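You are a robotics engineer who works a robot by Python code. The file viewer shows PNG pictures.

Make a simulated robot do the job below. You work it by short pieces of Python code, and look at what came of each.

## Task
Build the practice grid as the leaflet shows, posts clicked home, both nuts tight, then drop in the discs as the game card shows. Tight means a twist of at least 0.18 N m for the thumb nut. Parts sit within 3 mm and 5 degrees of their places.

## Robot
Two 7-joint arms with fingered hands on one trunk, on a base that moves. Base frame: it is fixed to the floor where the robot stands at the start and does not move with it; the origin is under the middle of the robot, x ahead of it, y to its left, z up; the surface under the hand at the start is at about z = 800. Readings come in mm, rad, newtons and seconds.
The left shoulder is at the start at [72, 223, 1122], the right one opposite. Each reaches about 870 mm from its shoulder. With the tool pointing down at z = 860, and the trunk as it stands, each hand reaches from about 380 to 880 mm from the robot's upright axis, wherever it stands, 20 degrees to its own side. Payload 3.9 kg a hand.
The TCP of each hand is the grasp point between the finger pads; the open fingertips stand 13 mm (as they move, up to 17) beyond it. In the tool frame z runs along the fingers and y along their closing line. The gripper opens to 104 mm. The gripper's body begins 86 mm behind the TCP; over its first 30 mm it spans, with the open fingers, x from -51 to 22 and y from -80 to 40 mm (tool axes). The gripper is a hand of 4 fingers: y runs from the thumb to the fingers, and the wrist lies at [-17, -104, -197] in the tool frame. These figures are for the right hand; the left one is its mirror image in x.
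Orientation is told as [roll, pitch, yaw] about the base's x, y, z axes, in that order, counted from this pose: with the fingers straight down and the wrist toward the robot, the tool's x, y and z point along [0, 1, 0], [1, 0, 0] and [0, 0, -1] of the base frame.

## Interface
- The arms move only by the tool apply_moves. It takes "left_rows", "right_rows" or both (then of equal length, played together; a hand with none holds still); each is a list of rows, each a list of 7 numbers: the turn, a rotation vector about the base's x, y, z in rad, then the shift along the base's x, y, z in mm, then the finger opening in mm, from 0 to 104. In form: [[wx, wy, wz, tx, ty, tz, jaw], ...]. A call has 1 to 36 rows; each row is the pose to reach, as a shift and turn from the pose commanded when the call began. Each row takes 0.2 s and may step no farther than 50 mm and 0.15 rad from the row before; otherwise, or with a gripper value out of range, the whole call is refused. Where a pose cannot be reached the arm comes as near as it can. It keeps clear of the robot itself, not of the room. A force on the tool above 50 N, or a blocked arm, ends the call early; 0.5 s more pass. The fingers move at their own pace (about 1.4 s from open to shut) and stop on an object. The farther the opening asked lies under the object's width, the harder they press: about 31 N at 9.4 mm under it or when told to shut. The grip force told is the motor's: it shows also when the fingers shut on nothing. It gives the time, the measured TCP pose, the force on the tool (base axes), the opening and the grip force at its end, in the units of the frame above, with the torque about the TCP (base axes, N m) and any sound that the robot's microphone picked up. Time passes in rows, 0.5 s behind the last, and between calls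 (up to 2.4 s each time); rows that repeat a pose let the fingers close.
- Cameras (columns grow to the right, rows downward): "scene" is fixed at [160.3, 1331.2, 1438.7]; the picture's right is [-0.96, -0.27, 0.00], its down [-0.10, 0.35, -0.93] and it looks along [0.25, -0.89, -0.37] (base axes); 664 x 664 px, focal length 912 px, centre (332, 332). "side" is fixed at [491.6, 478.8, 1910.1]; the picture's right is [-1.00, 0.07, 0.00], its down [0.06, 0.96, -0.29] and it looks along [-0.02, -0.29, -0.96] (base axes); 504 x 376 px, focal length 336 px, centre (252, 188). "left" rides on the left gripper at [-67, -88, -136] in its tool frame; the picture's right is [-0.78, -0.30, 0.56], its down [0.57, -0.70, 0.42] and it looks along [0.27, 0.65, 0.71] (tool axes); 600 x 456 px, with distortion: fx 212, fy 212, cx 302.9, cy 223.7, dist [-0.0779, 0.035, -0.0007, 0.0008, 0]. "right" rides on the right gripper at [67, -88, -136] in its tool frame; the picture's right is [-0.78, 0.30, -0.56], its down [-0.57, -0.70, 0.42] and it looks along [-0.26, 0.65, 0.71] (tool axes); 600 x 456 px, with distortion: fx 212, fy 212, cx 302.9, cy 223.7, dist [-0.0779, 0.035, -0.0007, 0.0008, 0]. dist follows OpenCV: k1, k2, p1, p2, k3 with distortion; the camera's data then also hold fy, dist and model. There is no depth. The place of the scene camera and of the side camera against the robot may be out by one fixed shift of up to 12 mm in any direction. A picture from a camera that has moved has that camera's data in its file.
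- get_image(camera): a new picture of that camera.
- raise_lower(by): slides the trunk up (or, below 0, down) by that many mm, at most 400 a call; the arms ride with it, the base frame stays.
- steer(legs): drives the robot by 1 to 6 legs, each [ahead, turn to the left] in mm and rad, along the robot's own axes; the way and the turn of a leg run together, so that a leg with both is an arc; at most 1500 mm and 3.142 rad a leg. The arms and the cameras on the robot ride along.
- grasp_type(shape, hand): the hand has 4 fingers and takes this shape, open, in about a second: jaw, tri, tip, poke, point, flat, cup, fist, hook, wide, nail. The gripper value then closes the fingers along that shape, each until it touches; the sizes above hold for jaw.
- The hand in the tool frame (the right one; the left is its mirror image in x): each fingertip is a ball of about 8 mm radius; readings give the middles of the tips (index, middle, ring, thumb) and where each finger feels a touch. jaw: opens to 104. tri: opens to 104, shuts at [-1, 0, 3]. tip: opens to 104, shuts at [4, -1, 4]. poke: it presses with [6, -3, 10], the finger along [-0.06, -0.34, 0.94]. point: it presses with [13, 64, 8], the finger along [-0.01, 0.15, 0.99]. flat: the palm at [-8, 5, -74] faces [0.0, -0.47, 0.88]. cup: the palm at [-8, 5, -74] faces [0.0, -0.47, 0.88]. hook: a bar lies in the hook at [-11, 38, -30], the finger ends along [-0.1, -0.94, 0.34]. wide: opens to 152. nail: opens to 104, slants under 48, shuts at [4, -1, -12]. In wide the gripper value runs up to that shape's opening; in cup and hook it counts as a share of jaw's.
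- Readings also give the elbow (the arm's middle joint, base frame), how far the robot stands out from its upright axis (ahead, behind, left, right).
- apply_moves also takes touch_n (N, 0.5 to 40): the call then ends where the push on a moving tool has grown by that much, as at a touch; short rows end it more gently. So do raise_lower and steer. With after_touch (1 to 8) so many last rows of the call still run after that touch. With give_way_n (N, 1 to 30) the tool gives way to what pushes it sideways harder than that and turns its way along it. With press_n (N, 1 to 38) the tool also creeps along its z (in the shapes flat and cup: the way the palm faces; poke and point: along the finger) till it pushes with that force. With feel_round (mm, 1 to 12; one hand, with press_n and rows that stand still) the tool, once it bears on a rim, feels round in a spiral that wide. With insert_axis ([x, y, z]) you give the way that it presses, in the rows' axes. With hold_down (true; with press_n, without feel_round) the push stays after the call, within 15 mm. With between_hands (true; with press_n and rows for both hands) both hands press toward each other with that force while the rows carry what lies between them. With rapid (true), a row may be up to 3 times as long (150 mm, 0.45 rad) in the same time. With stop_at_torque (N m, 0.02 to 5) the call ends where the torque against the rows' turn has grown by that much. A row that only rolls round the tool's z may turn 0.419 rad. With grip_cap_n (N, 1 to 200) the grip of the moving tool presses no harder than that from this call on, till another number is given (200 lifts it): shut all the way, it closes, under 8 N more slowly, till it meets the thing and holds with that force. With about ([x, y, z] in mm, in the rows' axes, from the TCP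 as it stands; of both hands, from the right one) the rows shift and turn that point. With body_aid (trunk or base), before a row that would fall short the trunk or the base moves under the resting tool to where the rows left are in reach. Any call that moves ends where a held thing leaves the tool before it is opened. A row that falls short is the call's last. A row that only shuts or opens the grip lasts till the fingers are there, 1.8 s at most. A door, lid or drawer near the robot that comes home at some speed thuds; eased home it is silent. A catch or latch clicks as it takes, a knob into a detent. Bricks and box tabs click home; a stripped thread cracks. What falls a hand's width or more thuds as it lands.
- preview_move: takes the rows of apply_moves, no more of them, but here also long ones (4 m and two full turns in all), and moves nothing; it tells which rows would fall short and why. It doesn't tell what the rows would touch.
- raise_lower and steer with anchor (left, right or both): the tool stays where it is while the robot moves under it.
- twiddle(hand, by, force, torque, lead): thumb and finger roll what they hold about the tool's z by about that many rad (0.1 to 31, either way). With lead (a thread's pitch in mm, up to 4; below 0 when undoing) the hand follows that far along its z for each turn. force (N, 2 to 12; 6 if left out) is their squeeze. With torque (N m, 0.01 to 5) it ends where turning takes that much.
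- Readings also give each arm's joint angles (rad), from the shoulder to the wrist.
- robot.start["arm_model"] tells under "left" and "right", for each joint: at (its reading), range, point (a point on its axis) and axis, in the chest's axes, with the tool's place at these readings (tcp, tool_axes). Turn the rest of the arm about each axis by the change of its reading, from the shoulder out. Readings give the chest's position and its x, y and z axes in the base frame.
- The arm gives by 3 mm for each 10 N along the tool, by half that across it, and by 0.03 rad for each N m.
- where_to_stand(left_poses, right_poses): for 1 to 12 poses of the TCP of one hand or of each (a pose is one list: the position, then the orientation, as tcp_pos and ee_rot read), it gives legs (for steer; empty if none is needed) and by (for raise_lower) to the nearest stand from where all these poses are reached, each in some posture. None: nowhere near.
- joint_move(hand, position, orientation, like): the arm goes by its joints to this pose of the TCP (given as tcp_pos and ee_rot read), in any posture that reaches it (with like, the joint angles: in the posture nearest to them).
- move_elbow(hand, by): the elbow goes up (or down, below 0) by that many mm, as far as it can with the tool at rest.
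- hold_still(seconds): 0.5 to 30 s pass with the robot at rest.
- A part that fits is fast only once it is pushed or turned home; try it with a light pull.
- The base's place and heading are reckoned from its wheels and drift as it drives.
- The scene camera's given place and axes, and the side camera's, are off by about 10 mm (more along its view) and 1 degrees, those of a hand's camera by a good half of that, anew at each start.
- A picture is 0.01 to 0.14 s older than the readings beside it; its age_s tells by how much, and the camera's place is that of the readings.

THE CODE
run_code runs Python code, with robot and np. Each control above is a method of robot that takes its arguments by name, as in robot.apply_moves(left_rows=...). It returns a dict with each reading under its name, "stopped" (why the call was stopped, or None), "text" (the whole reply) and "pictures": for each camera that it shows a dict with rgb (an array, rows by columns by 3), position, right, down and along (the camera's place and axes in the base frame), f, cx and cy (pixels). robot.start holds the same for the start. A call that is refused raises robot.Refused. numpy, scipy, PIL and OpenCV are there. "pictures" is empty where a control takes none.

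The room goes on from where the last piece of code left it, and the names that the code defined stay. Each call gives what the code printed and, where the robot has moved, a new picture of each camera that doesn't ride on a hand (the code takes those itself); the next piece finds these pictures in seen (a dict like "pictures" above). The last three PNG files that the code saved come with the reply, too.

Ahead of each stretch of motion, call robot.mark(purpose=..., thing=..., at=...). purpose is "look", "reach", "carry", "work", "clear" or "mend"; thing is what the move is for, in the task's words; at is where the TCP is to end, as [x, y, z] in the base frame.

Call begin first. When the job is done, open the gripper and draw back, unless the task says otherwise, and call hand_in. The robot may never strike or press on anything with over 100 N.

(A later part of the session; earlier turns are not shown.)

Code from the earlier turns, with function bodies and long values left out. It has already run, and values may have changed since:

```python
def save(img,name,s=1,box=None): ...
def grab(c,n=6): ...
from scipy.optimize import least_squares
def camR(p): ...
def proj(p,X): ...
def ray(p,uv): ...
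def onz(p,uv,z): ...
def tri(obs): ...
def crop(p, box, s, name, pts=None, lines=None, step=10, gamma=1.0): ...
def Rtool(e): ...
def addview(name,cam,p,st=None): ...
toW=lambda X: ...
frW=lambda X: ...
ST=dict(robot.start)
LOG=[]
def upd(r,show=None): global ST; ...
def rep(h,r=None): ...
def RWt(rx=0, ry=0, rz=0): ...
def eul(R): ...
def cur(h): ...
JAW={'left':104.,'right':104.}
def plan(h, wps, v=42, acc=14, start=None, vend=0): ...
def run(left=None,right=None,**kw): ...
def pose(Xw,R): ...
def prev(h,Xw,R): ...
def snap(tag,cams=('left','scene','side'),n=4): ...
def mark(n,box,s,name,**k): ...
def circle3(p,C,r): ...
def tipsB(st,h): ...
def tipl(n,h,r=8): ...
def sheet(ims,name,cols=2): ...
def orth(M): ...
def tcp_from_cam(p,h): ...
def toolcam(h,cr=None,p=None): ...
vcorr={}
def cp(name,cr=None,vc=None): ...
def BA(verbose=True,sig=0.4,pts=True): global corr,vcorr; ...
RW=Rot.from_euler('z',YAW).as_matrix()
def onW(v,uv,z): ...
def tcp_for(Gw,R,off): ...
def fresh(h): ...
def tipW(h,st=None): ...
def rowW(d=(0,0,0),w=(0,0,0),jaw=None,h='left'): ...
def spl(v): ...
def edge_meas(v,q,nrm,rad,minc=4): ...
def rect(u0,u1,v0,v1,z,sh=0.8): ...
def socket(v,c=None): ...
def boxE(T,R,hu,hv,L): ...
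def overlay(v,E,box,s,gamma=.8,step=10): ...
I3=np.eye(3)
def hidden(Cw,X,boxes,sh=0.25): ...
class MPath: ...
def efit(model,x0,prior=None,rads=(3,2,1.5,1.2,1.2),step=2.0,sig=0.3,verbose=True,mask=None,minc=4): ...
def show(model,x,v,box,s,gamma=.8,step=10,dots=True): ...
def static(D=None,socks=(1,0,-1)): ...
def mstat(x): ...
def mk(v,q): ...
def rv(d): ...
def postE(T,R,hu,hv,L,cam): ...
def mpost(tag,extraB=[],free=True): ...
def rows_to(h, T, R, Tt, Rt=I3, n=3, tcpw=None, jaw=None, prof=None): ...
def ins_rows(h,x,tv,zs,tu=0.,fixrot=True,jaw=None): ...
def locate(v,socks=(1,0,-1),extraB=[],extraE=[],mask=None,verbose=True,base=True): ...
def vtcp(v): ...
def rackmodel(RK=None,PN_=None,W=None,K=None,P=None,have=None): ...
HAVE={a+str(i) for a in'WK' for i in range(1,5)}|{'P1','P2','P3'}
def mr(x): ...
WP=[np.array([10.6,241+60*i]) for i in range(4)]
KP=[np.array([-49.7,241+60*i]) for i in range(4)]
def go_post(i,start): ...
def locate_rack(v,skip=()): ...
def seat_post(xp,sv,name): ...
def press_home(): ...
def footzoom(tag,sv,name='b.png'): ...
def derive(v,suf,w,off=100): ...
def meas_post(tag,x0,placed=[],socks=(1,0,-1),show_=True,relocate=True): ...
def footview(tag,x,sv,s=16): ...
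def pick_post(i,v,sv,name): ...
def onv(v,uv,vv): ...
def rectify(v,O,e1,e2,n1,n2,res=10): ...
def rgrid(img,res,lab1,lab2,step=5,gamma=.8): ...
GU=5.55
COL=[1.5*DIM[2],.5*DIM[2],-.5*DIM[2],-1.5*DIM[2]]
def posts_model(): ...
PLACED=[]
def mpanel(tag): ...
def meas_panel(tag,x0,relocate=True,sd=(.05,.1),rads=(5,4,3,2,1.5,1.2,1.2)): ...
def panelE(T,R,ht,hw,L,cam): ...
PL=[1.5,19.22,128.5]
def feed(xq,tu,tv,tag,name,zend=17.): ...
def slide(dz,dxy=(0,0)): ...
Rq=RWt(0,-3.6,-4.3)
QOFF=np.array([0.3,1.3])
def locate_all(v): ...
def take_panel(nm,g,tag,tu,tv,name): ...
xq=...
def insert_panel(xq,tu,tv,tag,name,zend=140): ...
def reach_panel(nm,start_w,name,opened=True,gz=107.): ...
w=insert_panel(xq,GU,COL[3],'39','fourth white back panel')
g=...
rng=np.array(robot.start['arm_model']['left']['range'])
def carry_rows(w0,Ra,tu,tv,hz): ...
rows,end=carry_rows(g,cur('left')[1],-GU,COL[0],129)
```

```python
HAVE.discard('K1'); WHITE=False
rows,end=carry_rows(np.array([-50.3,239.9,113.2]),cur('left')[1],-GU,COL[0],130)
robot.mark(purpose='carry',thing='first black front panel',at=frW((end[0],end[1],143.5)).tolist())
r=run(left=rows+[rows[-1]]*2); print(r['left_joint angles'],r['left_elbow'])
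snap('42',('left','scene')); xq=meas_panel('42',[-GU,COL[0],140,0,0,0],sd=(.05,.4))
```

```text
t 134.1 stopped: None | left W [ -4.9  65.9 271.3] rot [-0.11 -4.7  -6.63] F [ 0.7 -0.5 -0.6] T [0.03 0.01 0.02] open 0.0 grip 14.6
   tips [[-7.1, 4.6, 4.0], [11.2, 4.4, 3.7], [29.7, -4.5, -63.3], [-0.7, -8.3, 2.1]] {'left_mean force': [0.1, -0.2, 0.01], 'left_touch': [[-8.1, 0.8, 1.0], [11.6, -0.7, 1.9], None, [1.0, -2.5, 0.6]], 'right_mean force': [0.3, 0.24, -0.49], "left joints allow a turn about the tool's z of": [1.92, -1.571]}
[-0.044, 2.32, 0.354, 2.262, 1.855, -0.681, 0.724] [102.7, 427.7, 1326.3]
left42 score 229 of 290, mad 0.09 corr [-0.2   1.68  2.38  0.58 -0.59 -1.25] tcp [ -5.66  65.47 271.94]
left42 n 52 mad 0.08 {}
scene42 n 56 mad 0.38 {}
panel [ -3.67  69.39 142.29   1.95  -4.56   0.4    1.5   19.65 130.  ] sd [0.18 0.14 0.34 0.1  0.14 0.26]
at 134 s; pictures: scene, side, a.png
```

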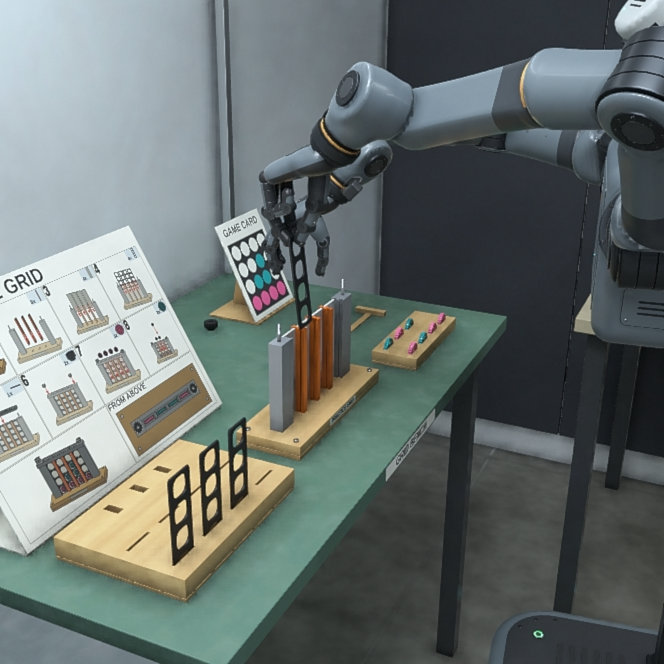

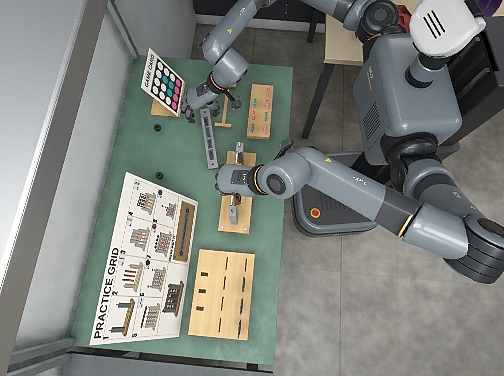

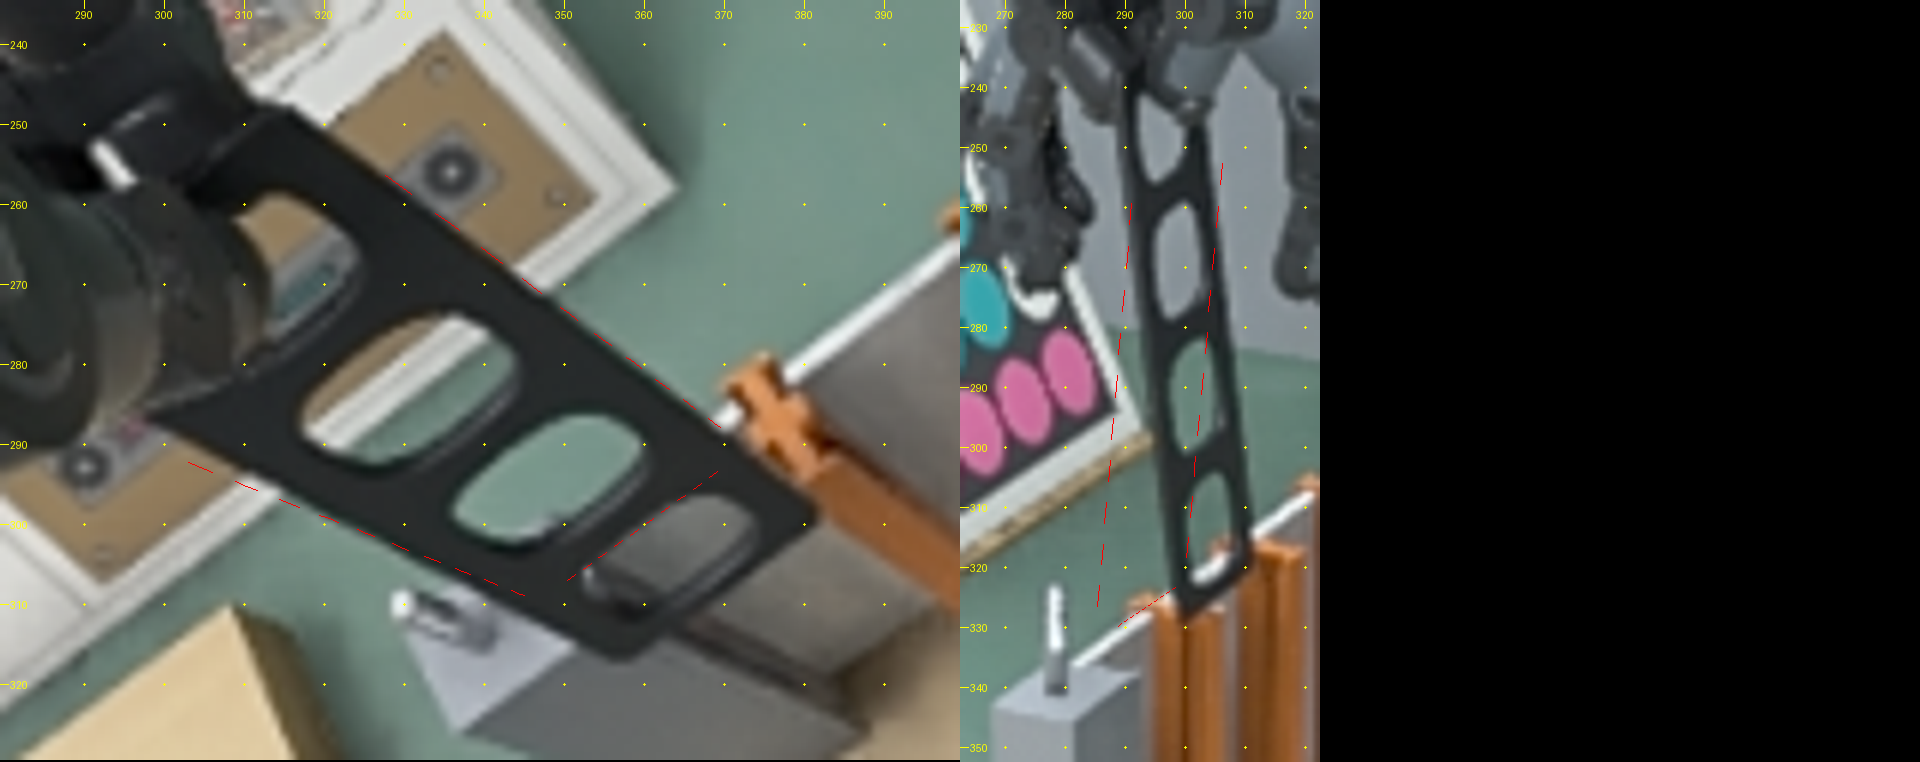

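```python
xq=meas_panel('42',[-21,64,145,0,6.5,0],relocate=False,sd=(.05,.4))
```

```text
left42 n 73 mad 0.08 {}
scene42 n 73 mad 0.1 {}
panel [-20.33  63.22 145.77  -1.5    6.36   0.64   1.5   18.83 130.  ] sd [0.09 0.09 0.24 0.08 0.1  0.19]
at 134 s; pictures: a.png
```

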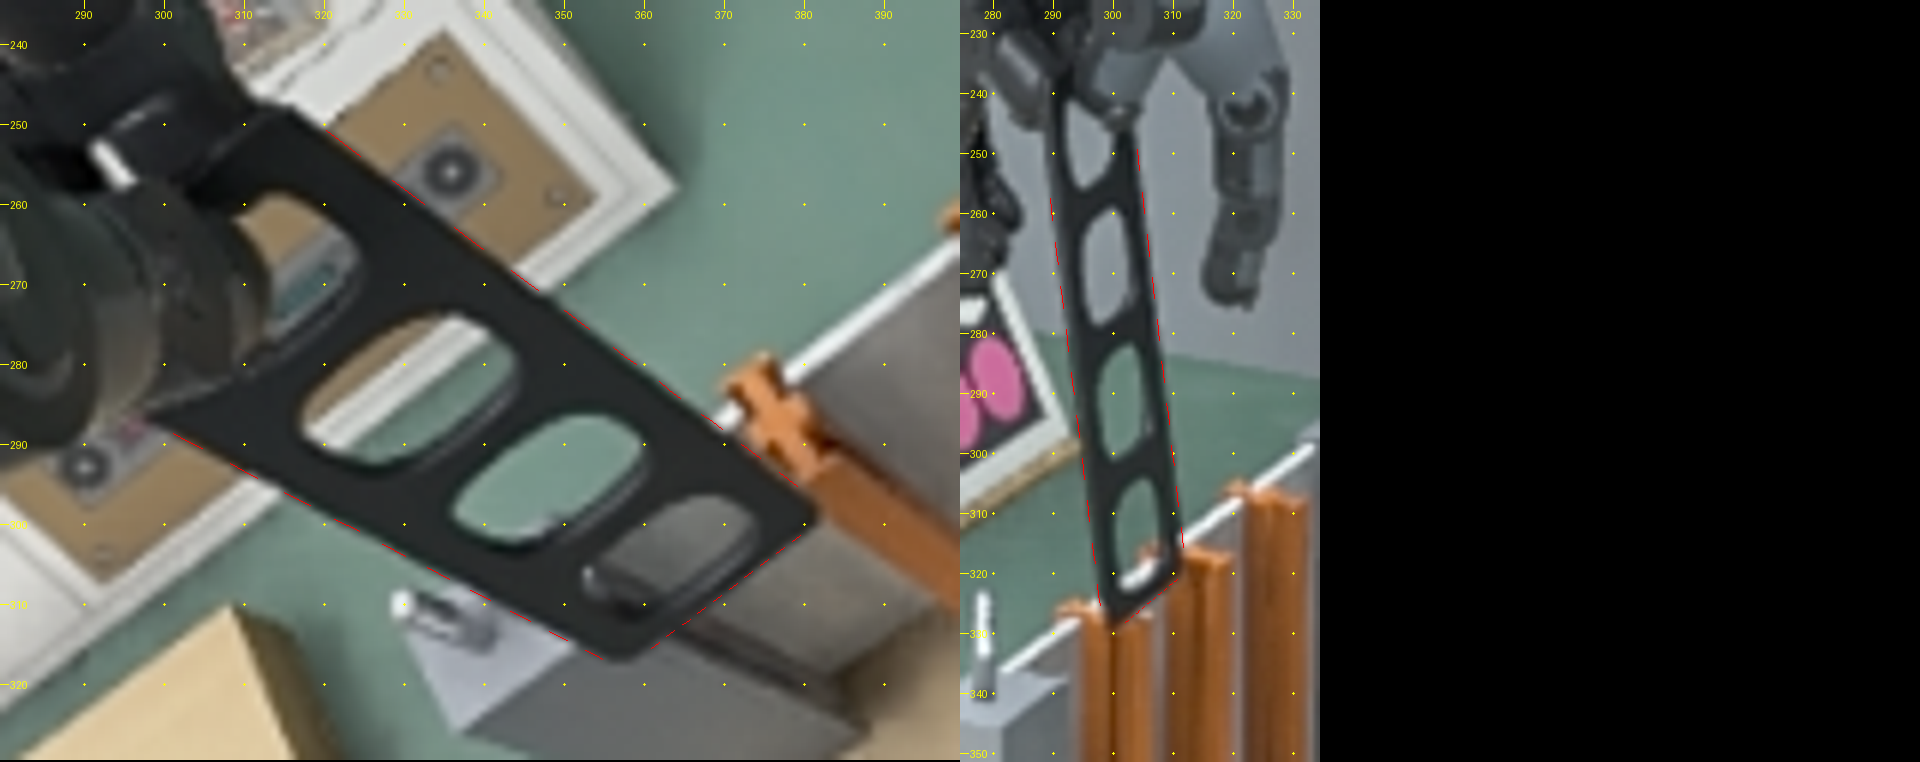

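```python
PL[1]=18.85
rows=rows_to('left',xq[:3],rv(xq[3:6]),(-GU,COL[0],137.5),n=4,tcpw=toW(vtcp('left42')[0]))
r=run(left=rows+[rows[-1]]*2)
snap('43',('left','scene')); xq=meas_panel('43',[-GU,COL[0],137.5,0,0,0])
```

```text
t 135.3 stopped: None | left W [ -5.3  64.8 263.4] rot [  2.23 -10.83  -7.09] F [0.2 0.  0.4] T [-0.02  0.04 -0.01] open 0.0 grip 15.4
   tips [[-7.1, 4.6, 4.0], [11.2, 4.4, 3.7], [29.7, -4.5, -63.3], [-0.7, -8.3, 2.1]] {'left_mean force': [-0.47, -0.38, -0.37], 'left_touch': [[-7.8, 0.4, 0.8], [11.8, -0.9, 2.3], None, [0.9, -3.5, 0.2]], 'right_mean force': [-0.14, 0.2, 0.44], "left joints allow a turn about the tool's z of": [2.094, -1.745]}
left43 score 279 of 348, mad 0.11 corr [ 0.37  0.92  2.87  0.72  0.29 -0.6 ] tcp [ -5.64  64.59 263.58]
left43 n 73 mad 0.07 {}
scene43 n 72 mad 0.11 {}
panel [ -6.44  65.53 136.85  -0.2    0.16   0.58   1.49  18.82 130.  ] sd [0.11 0.09 0.24 0.08 0.1  0.19]
at 135 s; pictures: scene, side, a.png
```

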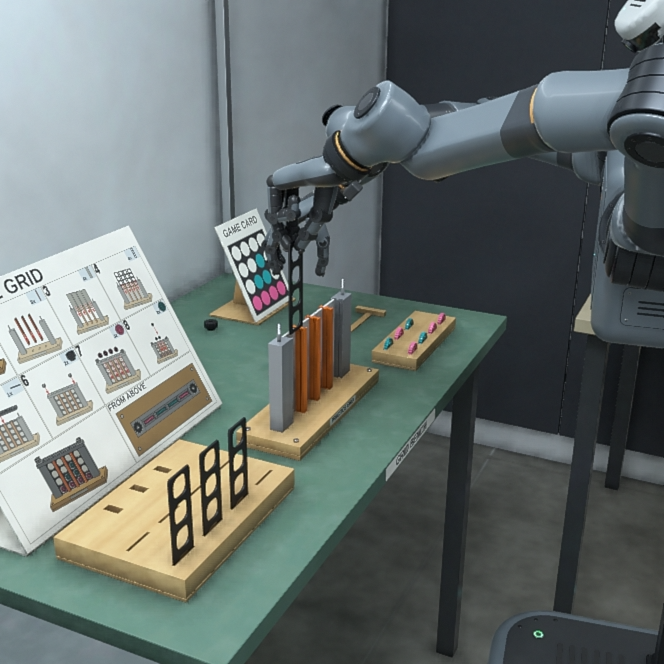

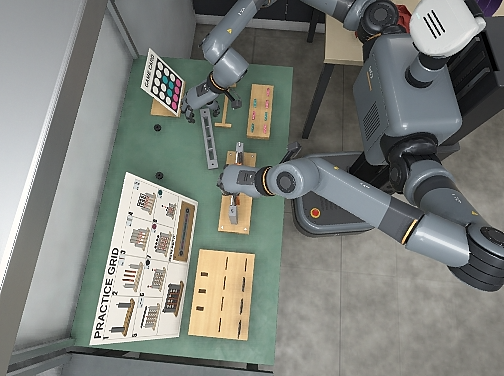

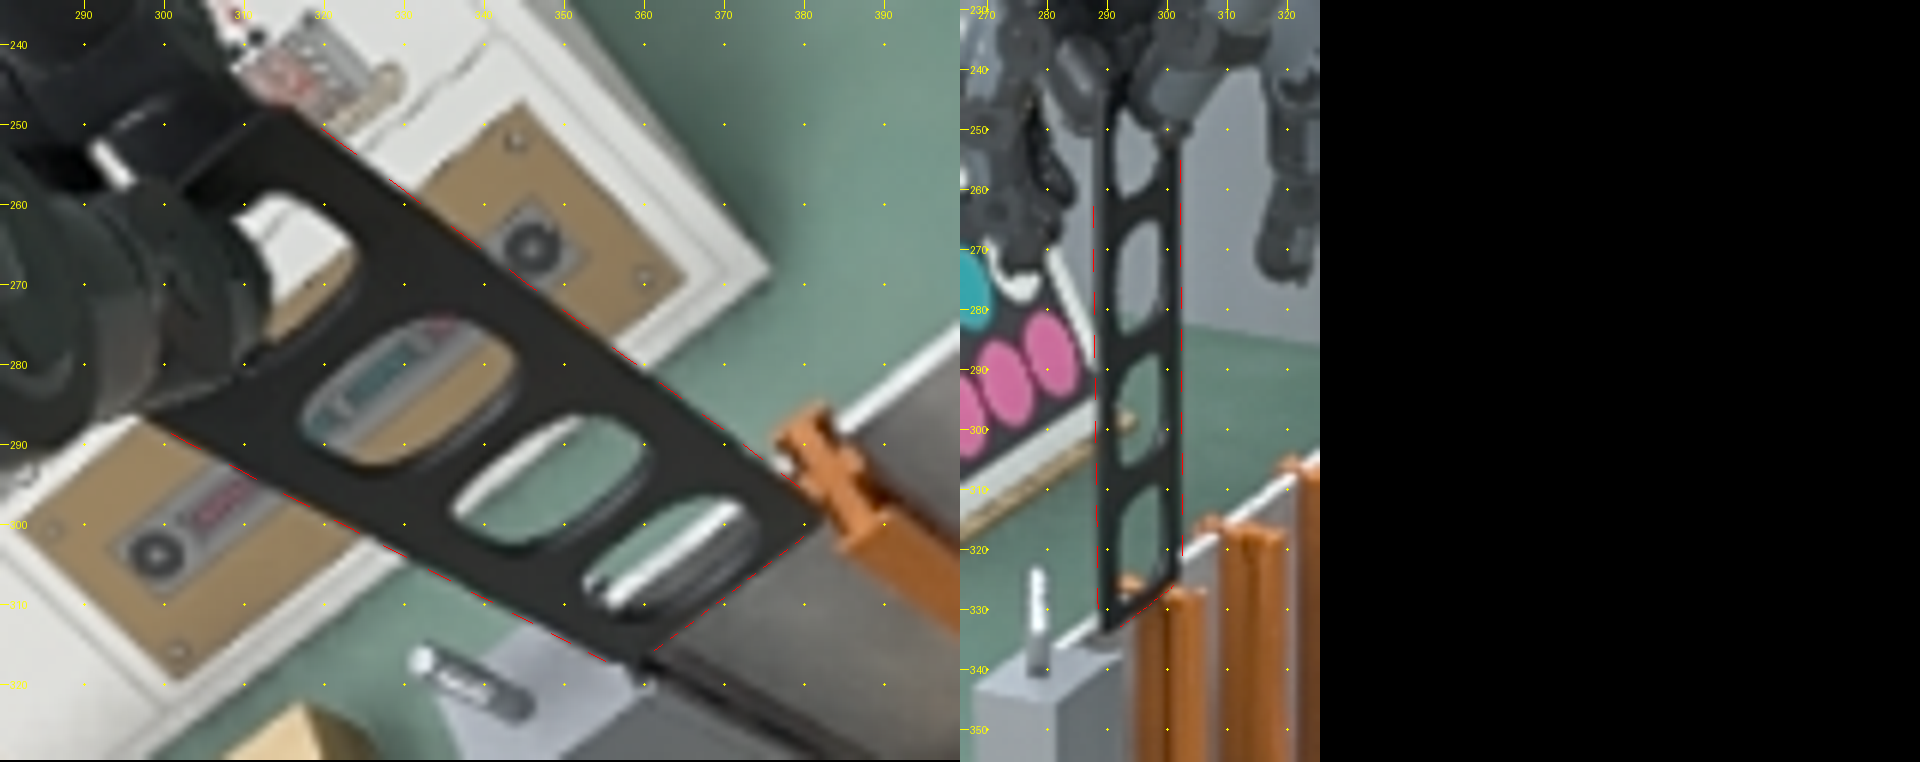

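```python
w=insert_panel(xq,-GU,COL[0],'43','first black front panel',zend=143.5); print(ST['left_joint angles'],ST['left_elbow'])
if w is not None:
    g=reach_panel('K2',w,'second black front panel',opened=False,gz=115.)
    print(ST['left_joint angles'],ST['left_elbow'])
    snap('44',('left','scene')); locate_all('left44'); print(tipW('left'))
    E=boxE(np.r_[KP[1],0],I3,1.5,19.2,112.8)
    sheet([overlay('left44',E,(270,220,380,320),8),overlay('scene44',E,(205,395,265,455),13,step=5)],'a.png')
    crop(cp('scene44'),(260,280,380,440),6,'b.png')
```

```text
t 136.5 stopped: stopped in row 3 (left hand): the force on the tool changed by as much as was asked; the commanded pose now lies on the row's line, as far along as the tool got | left W [ -1.6  65.6 258.9] rot [  2.12 -10.83  -7.55] F [-0.1  0.3 -1.2] T [0.02 0.   0.  ] open 0.0 grip 15.3
   tips [[-7.2, 4.1, 3.5], [11.2, 3.3, 3.9], [30.9, -3.9, -64.1], [0.2, -7.3, 2.3]] {'left_touch': [[-7.7, 0.9, -2.3], [12.2, -1.9, 2.2], None, [-0.3, -1.7, -0.8]], "left joints allow a turn about the tool's z of": [2.094, -1.745], 'stopped in row 3 (left hand)': "the force on the tool changed by as much as was asked; the commanded pose now lies on the row's line, as far along as the tool got"}
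[0.058, 2.269, 0.176, 2.382, 1.52, -0.574, 0.925] [97.9, 440.7, 1312.2]
at 136 s; pictures: scene, side
```

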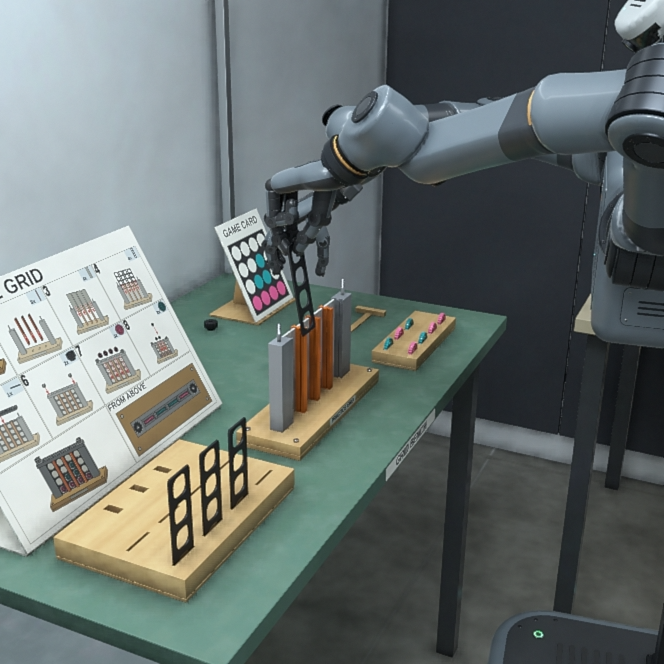

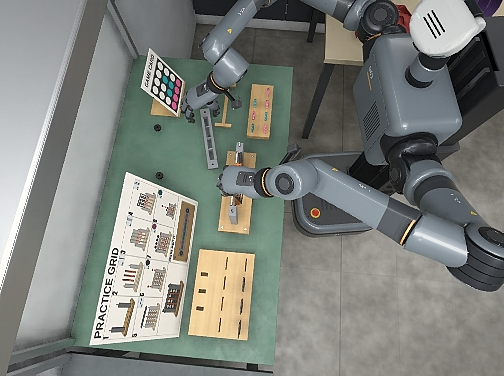

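```python
snap('44',('left','scene','side'))
xq=meas_panel('44',[-23,63,139,0,9.5,0])
sheet([crop(cp('left44'),(275,225,345,295),12,None,gamma=.5),crop(cp('scene44'),(270,215,320,270),15,None,step=5,gamma=.55)],'b.png')
for L in LOG[-3:]: print(L['t'],L['left_joint angles'],L['left_elbow'],L['chest position'],L['chest axes'])
```

```text
left44 score 268 of 338, mad 0.11 corr [1.08 0.79 3.26 0.72 0.15 0.1 ] tcp [ -4.13  65.32 258.59]
left44 n 82 mad 0.07 {}
scene44 n 73 mad 0.09 {}
panel [-24.19  61.22 136.29  -2.7    8.6   -0.71   1.5   18.84 130.  ] sd [0.09 0.09 0.21 0.07 0.1  0.18]
134.1 [-0.044, 2.32, 0.354, 2.262, 1.855, -0.681, 0.724] [102.7, 427.7, 1326.3] [-1.5, -0.2, 1121.4] [[1.0, 0.0, -0.0001], [0.0, 1.0, -0.0002], [0.0001, 0.0002, 1.0]]
135.3 [0.079, 2.267, 0.175, 2.386, 1.536, -0.592, 0.927] [91.4, 440.3, 1314.1] [-1.4, -0.4, 1121.4] [[1.0, 0.0, -0.0001], [0.0, 1.0, 0.0], [0.0001, 0.0, 1.0]]
136.5 [0.058, 2.269, 0.176, 2.382, 1.52, -0.574, 0.925] [97.9, 440.7, 1312.2] [-1.6, -0.4, 1121.4] [[1.0, 0.0, 0.0], [0.0, 1.0, 0.0], [0.0, 0.0, 1.0]]
at 136 s; pictures: a.png, b.png
```

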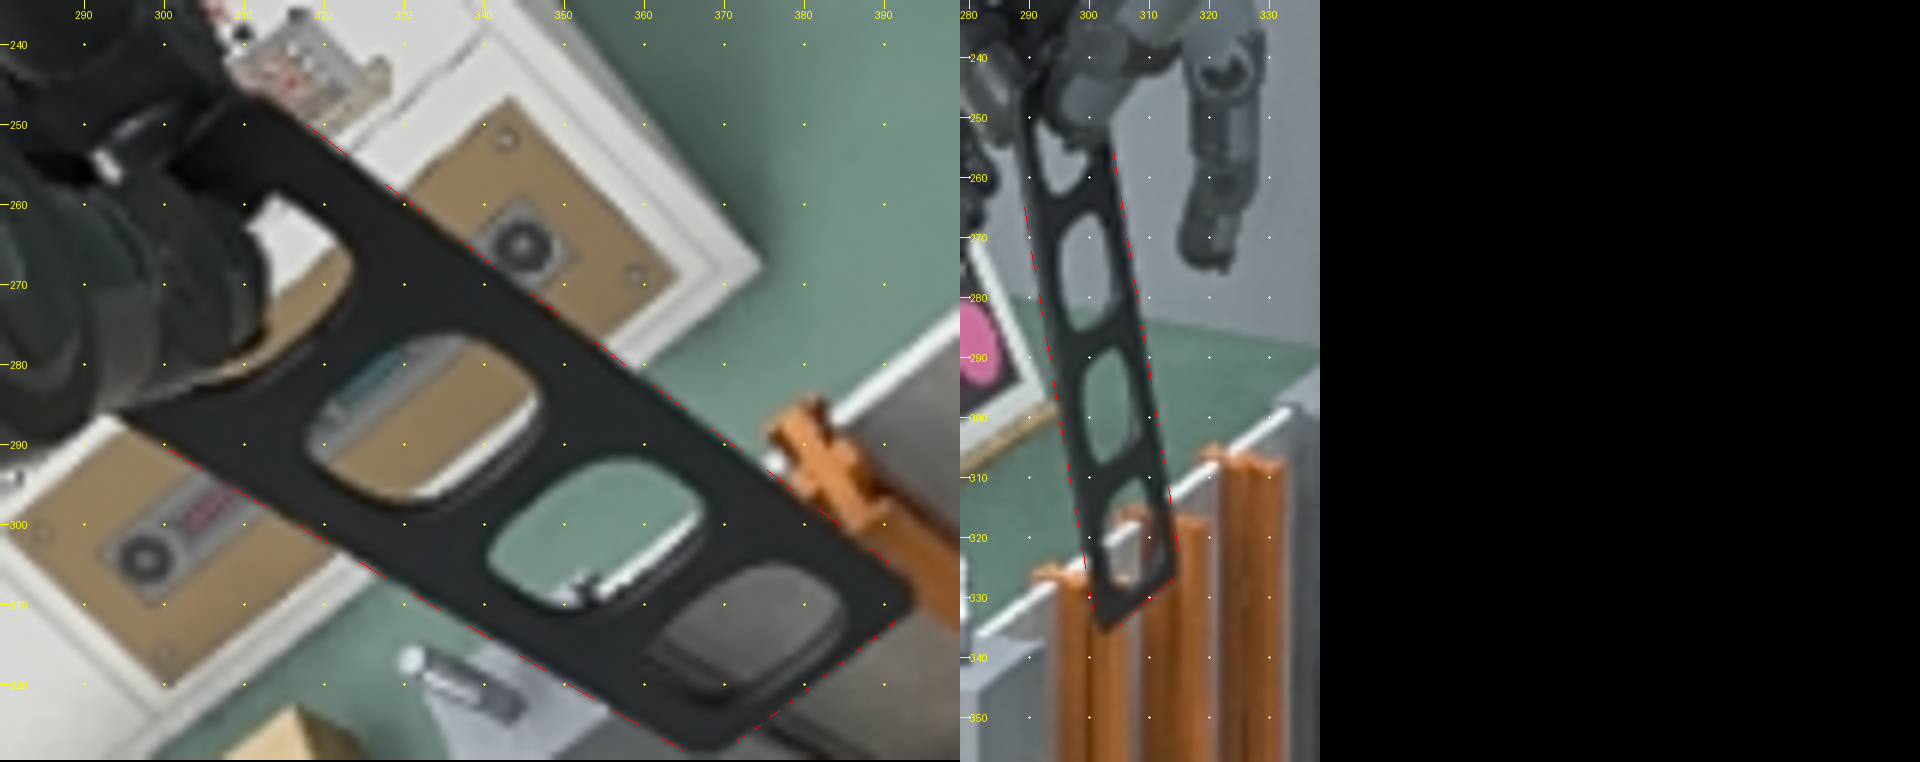

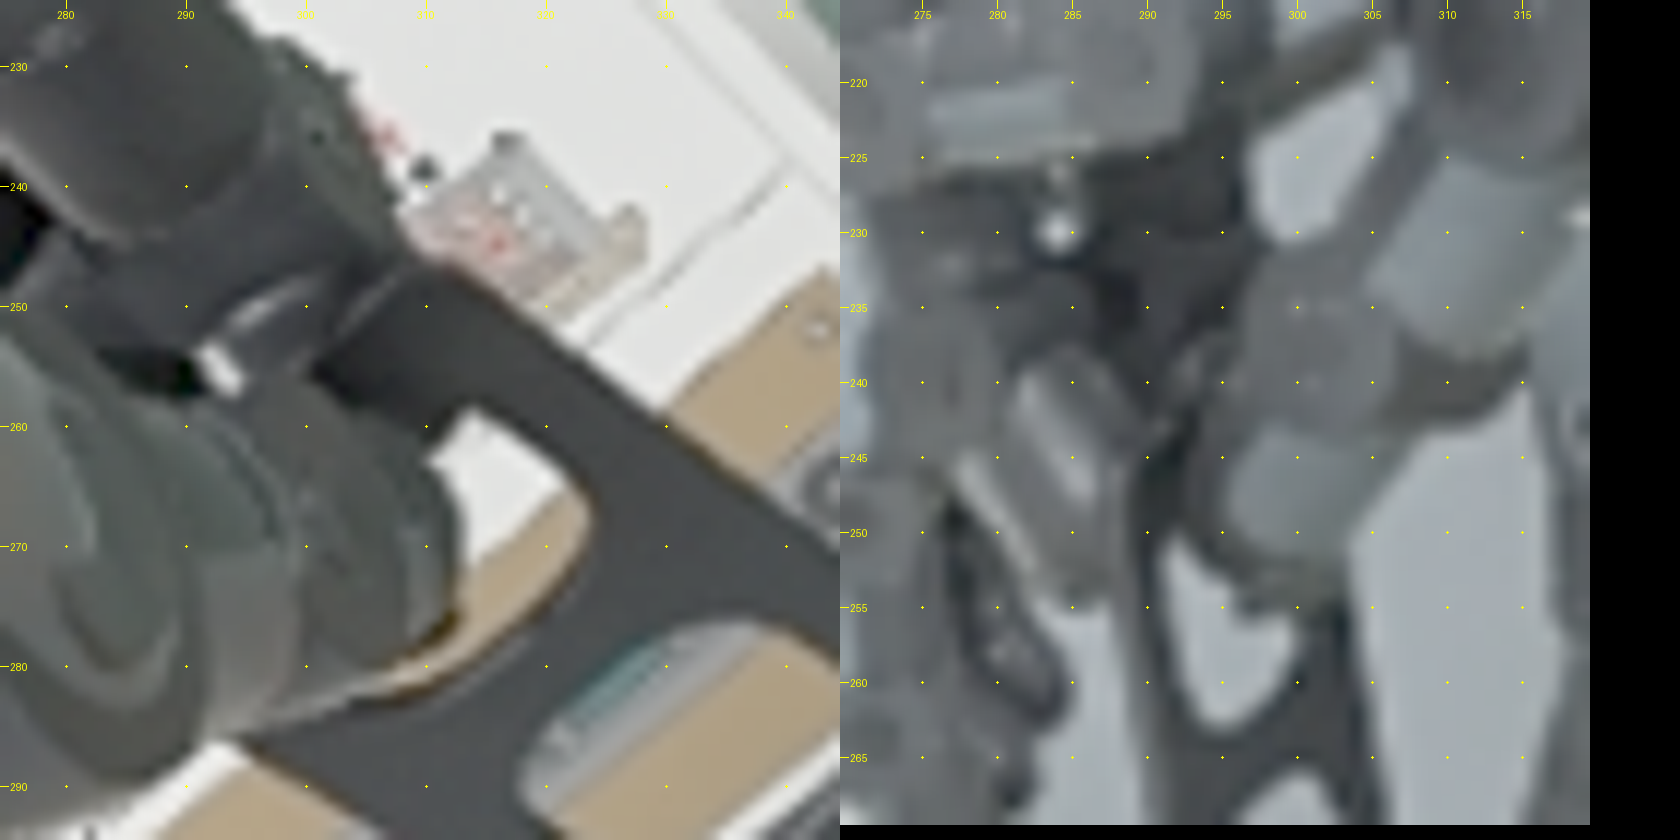

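```python
tw=toW(vtcp('left44')[0]); Rt=rv([0,xq[4],0])
rows=rows_to('left',xq[:3],rv(xq[3:6]),(-GU,COL[0],136.3),Rt=Rt,n=5,tcpw=tw)
fin=np.array(rows[-1]); fin[3:6]+=RW@[-19,0,-114]
print(robot.preview_move(left_rows=rows+[fin.tolist()])['text'])
robot.mark(purpose='mend',thing='first black front panel',at=(cur('left')[0]+rows[-1][3:6]).tolist())
r=run(left=rows+[rows[-1]]*2)
snap('45',('left','scene')); xq=meas_panel('45',[-GU,COL[0],136.3,0,8.6,0]); print(r['left_joint angles'],r['left_elbow'])
```

```text
every row is in reach
left fingertips at the last pose, as now bent (base frame): [[523.0, 200.0, 962.0], [527.0, 217.0, 964.0], [512.0, 235.0, 1031.0], [514.0, 209.0, 963.0]]
t 138.2 stopped: None | left W [ 15.3  64.2 258.8] rot [  5.27 -10.54  -7.89] F [-0.7  0.3  0.3] T [-0.02  0.01  0.02] open 0.0 grip 15.4
   tips [[-7.3, 3.3, 4.2], [11.0, 0.3, 2.9], [30.9, -3.9, -64.1], [-0.1, -4.4, 1.0]] {'left_mean force': [0.28, -0.23, -0.06], 'left_touch': [[-10.0, 2.7, -12.9], None, None, None], 'right_mean force': [0.25, -0.02, -0.13], "left joints allow a turn about the tool's z of": [1.745, -1.396]}
left45 score 259 of 326, mad 0.11 corr [-0.41  0.32  2.81  0.8  -0.45 -1.45] tcp [ 14.32  64.37 259.18]
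left45 n 42 mad 0.38 {}
scene45 n 72 mad 0.11 {}
panel [ -1.86  64.03 133.3   -0.52   6.    -1.29   1.49  18.77 130.  ] sd [0.11 0.12 0.3  0.11 0.12 0.21]
[-0.131, 2.318, 0.342, 2.316, 1.466, -0.588, 0.962] [115.2, 428.8, 1322.7]
at 138 s; pictures: scene, side, a.png
```

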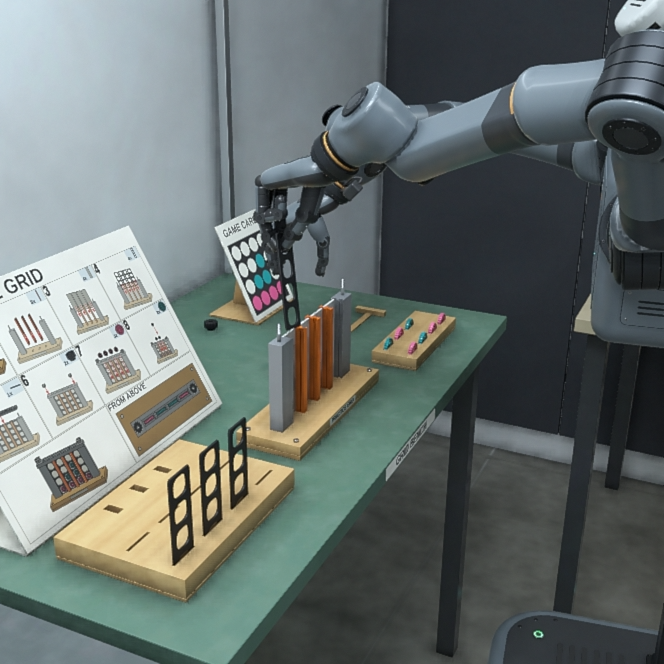

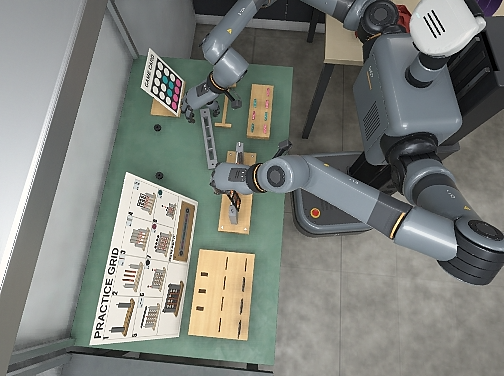

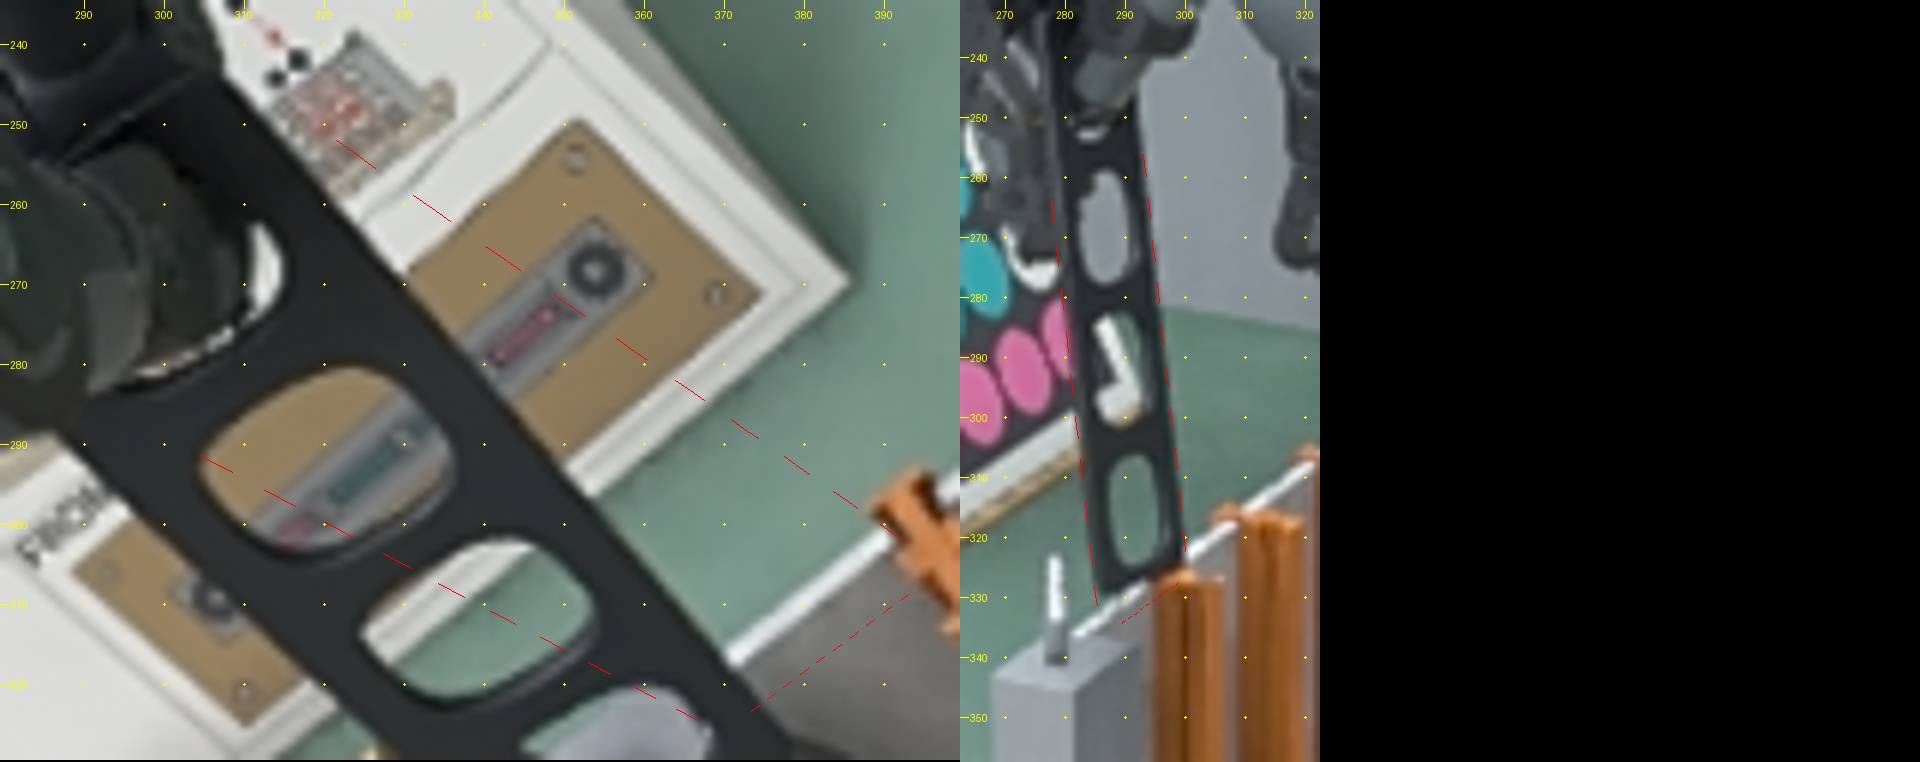

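```python
snap('46',('left','scene','side'))
crop(cp('left46'),(240,200,440,380),6,'a.png',gamma=.6); crop(cp('scene46'),(245,190,335,350),8,'b.png',gamma=.6); crop(cp('side46'),(200,150,290,235),12,'c.png',gamma=.7)
```

```text
at 138 s; pictures: a.png, b.png, c.png
```

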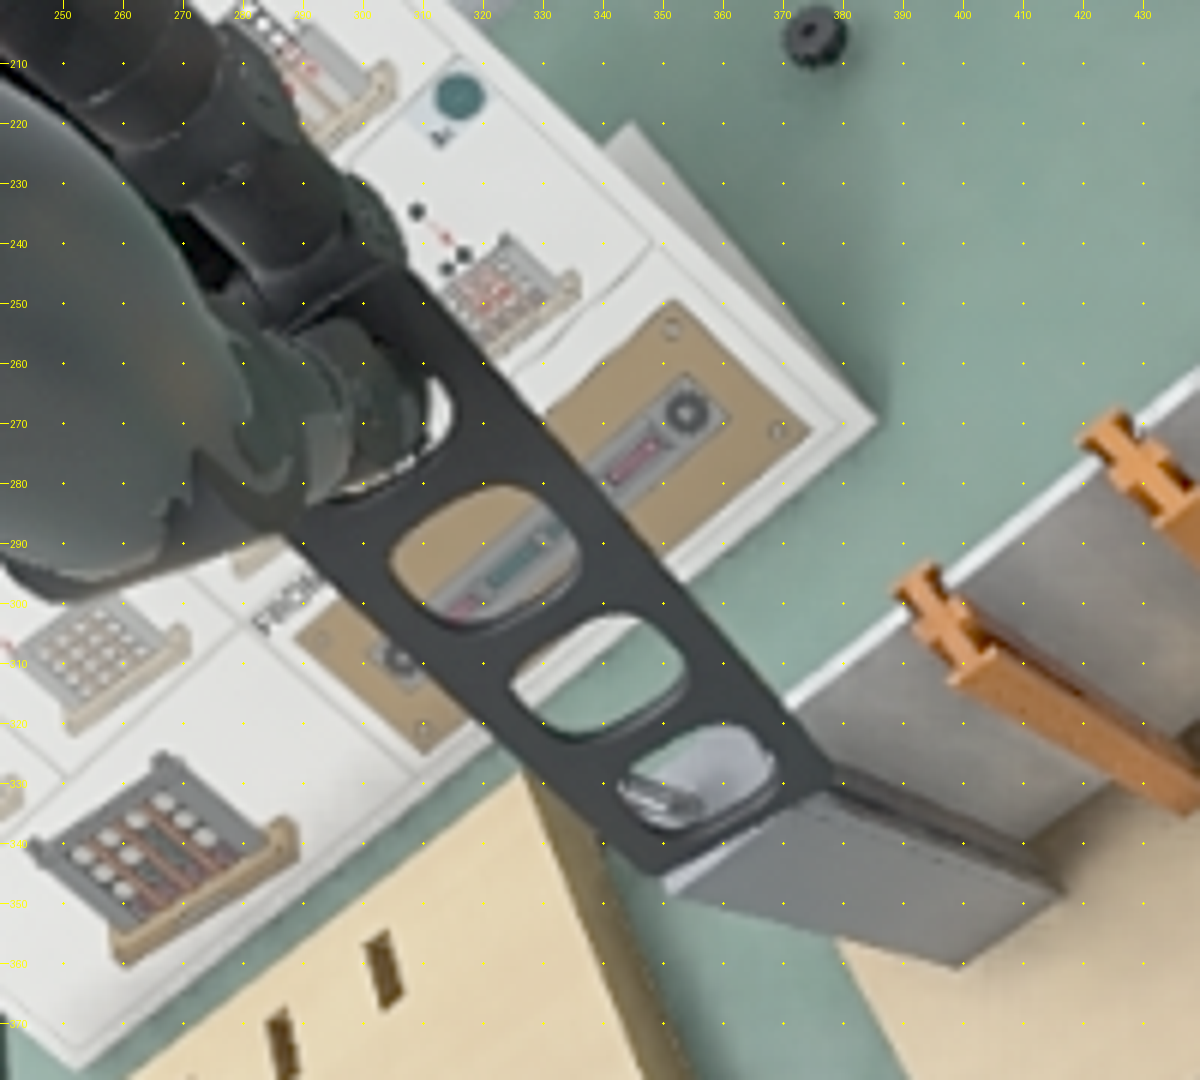

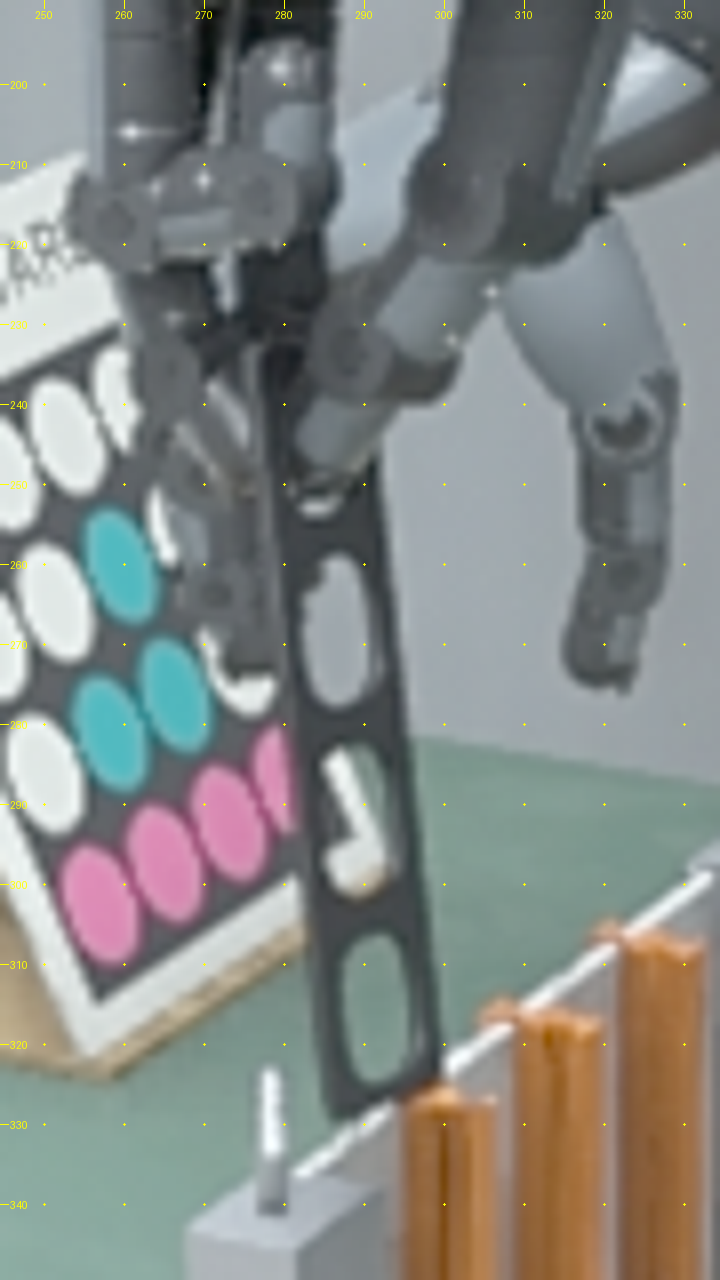

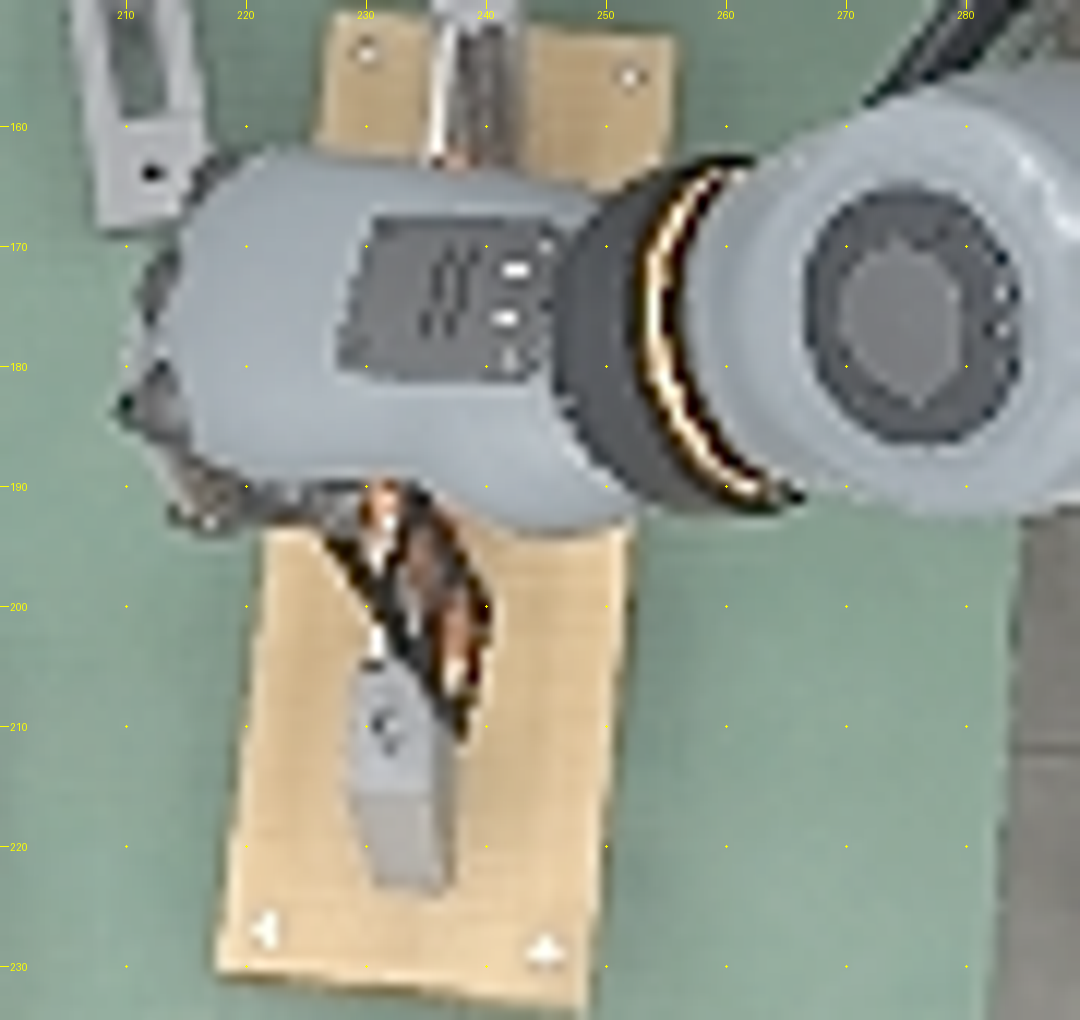

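```python
vcorr['left46']=vcorr['left45']
def pfit(obs,x0):
    f=lambda x:np.concatenate([proj(cp(v),frW(x[:3]+rv(x[3:6])@np.array(P,float)))[0]-uv for v,P,uv in obs])
    s=least_squares(f,x0); print(s.x,np.abs(s.fun).max()); return s.x
obs=[('left46',(0,0,16),(355.5,329)),('left46',(0,0,48),(339.5,312.3)),('left46',(0,0,80),(320.5,292)),('scene46',(0,0,16),(291.5,315.5)),('scene46',(0,0,48),(289.2,292)),('scene46',(0,0,80),(286.8,268.2)),
     ('left46',(-1.5,19,0),(348,346.5)),('left46',(-1.5,-19,0),(379.5,330)),('scene46',(0,19,0),(286,330)),('scene46',(0,-19,0),(299.5,324))]
x0=pfit(obs,np.array([-15,85,150,10,10,0.]))
xq=meas_panel('46',x0,relocate=False,rads=(3,2.5,2,1.5,1.2,1.2))
a,Ra=vtcp('left46'); R=rv(xq[3:6])
print('panel origin in tool',(frW(xq[:3])-a)@Ra,'top',(frW(xq[:3]+R@[0,0,130])-a)@Ra); print('panel axes in tool',(Ra.T@RW@R).T)
print('tips in panel frame',((toW(a+np.array(ST['left_fingertips'])@Ra.T))-xq[:3])@R)
print('touch',((toW(a+np.array([-10,2.7,-12.9])@Ra.T))-xq[:3])@R)
print('stud top in panel frame',(np.array([0,103,158.8])-xq[:3])@R)
E=boxE(xq[:3],R,1.5,19.2,130)
sheet([overlay('left46',E,(260,220,400,360),6),overlay('scene46',E,(260,210,330,350),6),overlay('side46',E,(210,170,260,240),12)],'b.png',3)
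```

```text
[-14.94  89.1  150.4   10.73  12.87  -2.53] 1.0611540225904719
left46 n 78 mad 0.06 {}
scene46 n 76 mad 0.11 {5: 0.7}
panel [-14.62  89.23 149.01  10.74  12.44  -0.86   1.53  18.94 130.  ] sd [0.09 0.09 0.21 0.07 0.11 0.2 ]
panel origin in tool [ 11.31 -51.81 103.83] top [  1.75   1.35 -14.41]
panel axes in tool [[ 0.1   0.91  0.4 ]
 [ 0.99 -0.06 -0.11]
 [-0.07  0.41 -0.91]]
tips in panel frame [[  8.33 -11.11 114.53]
 [  6.92   7.37 113.14]
 [-21.77  34.63 170.9 ]
 [  0.76  -3.14 113.76]]
touch [  0.65 -11.91 130.04]
stud top in panel frame [12.24 15.83  9.93]
at 138 s; pictures: a.png
```

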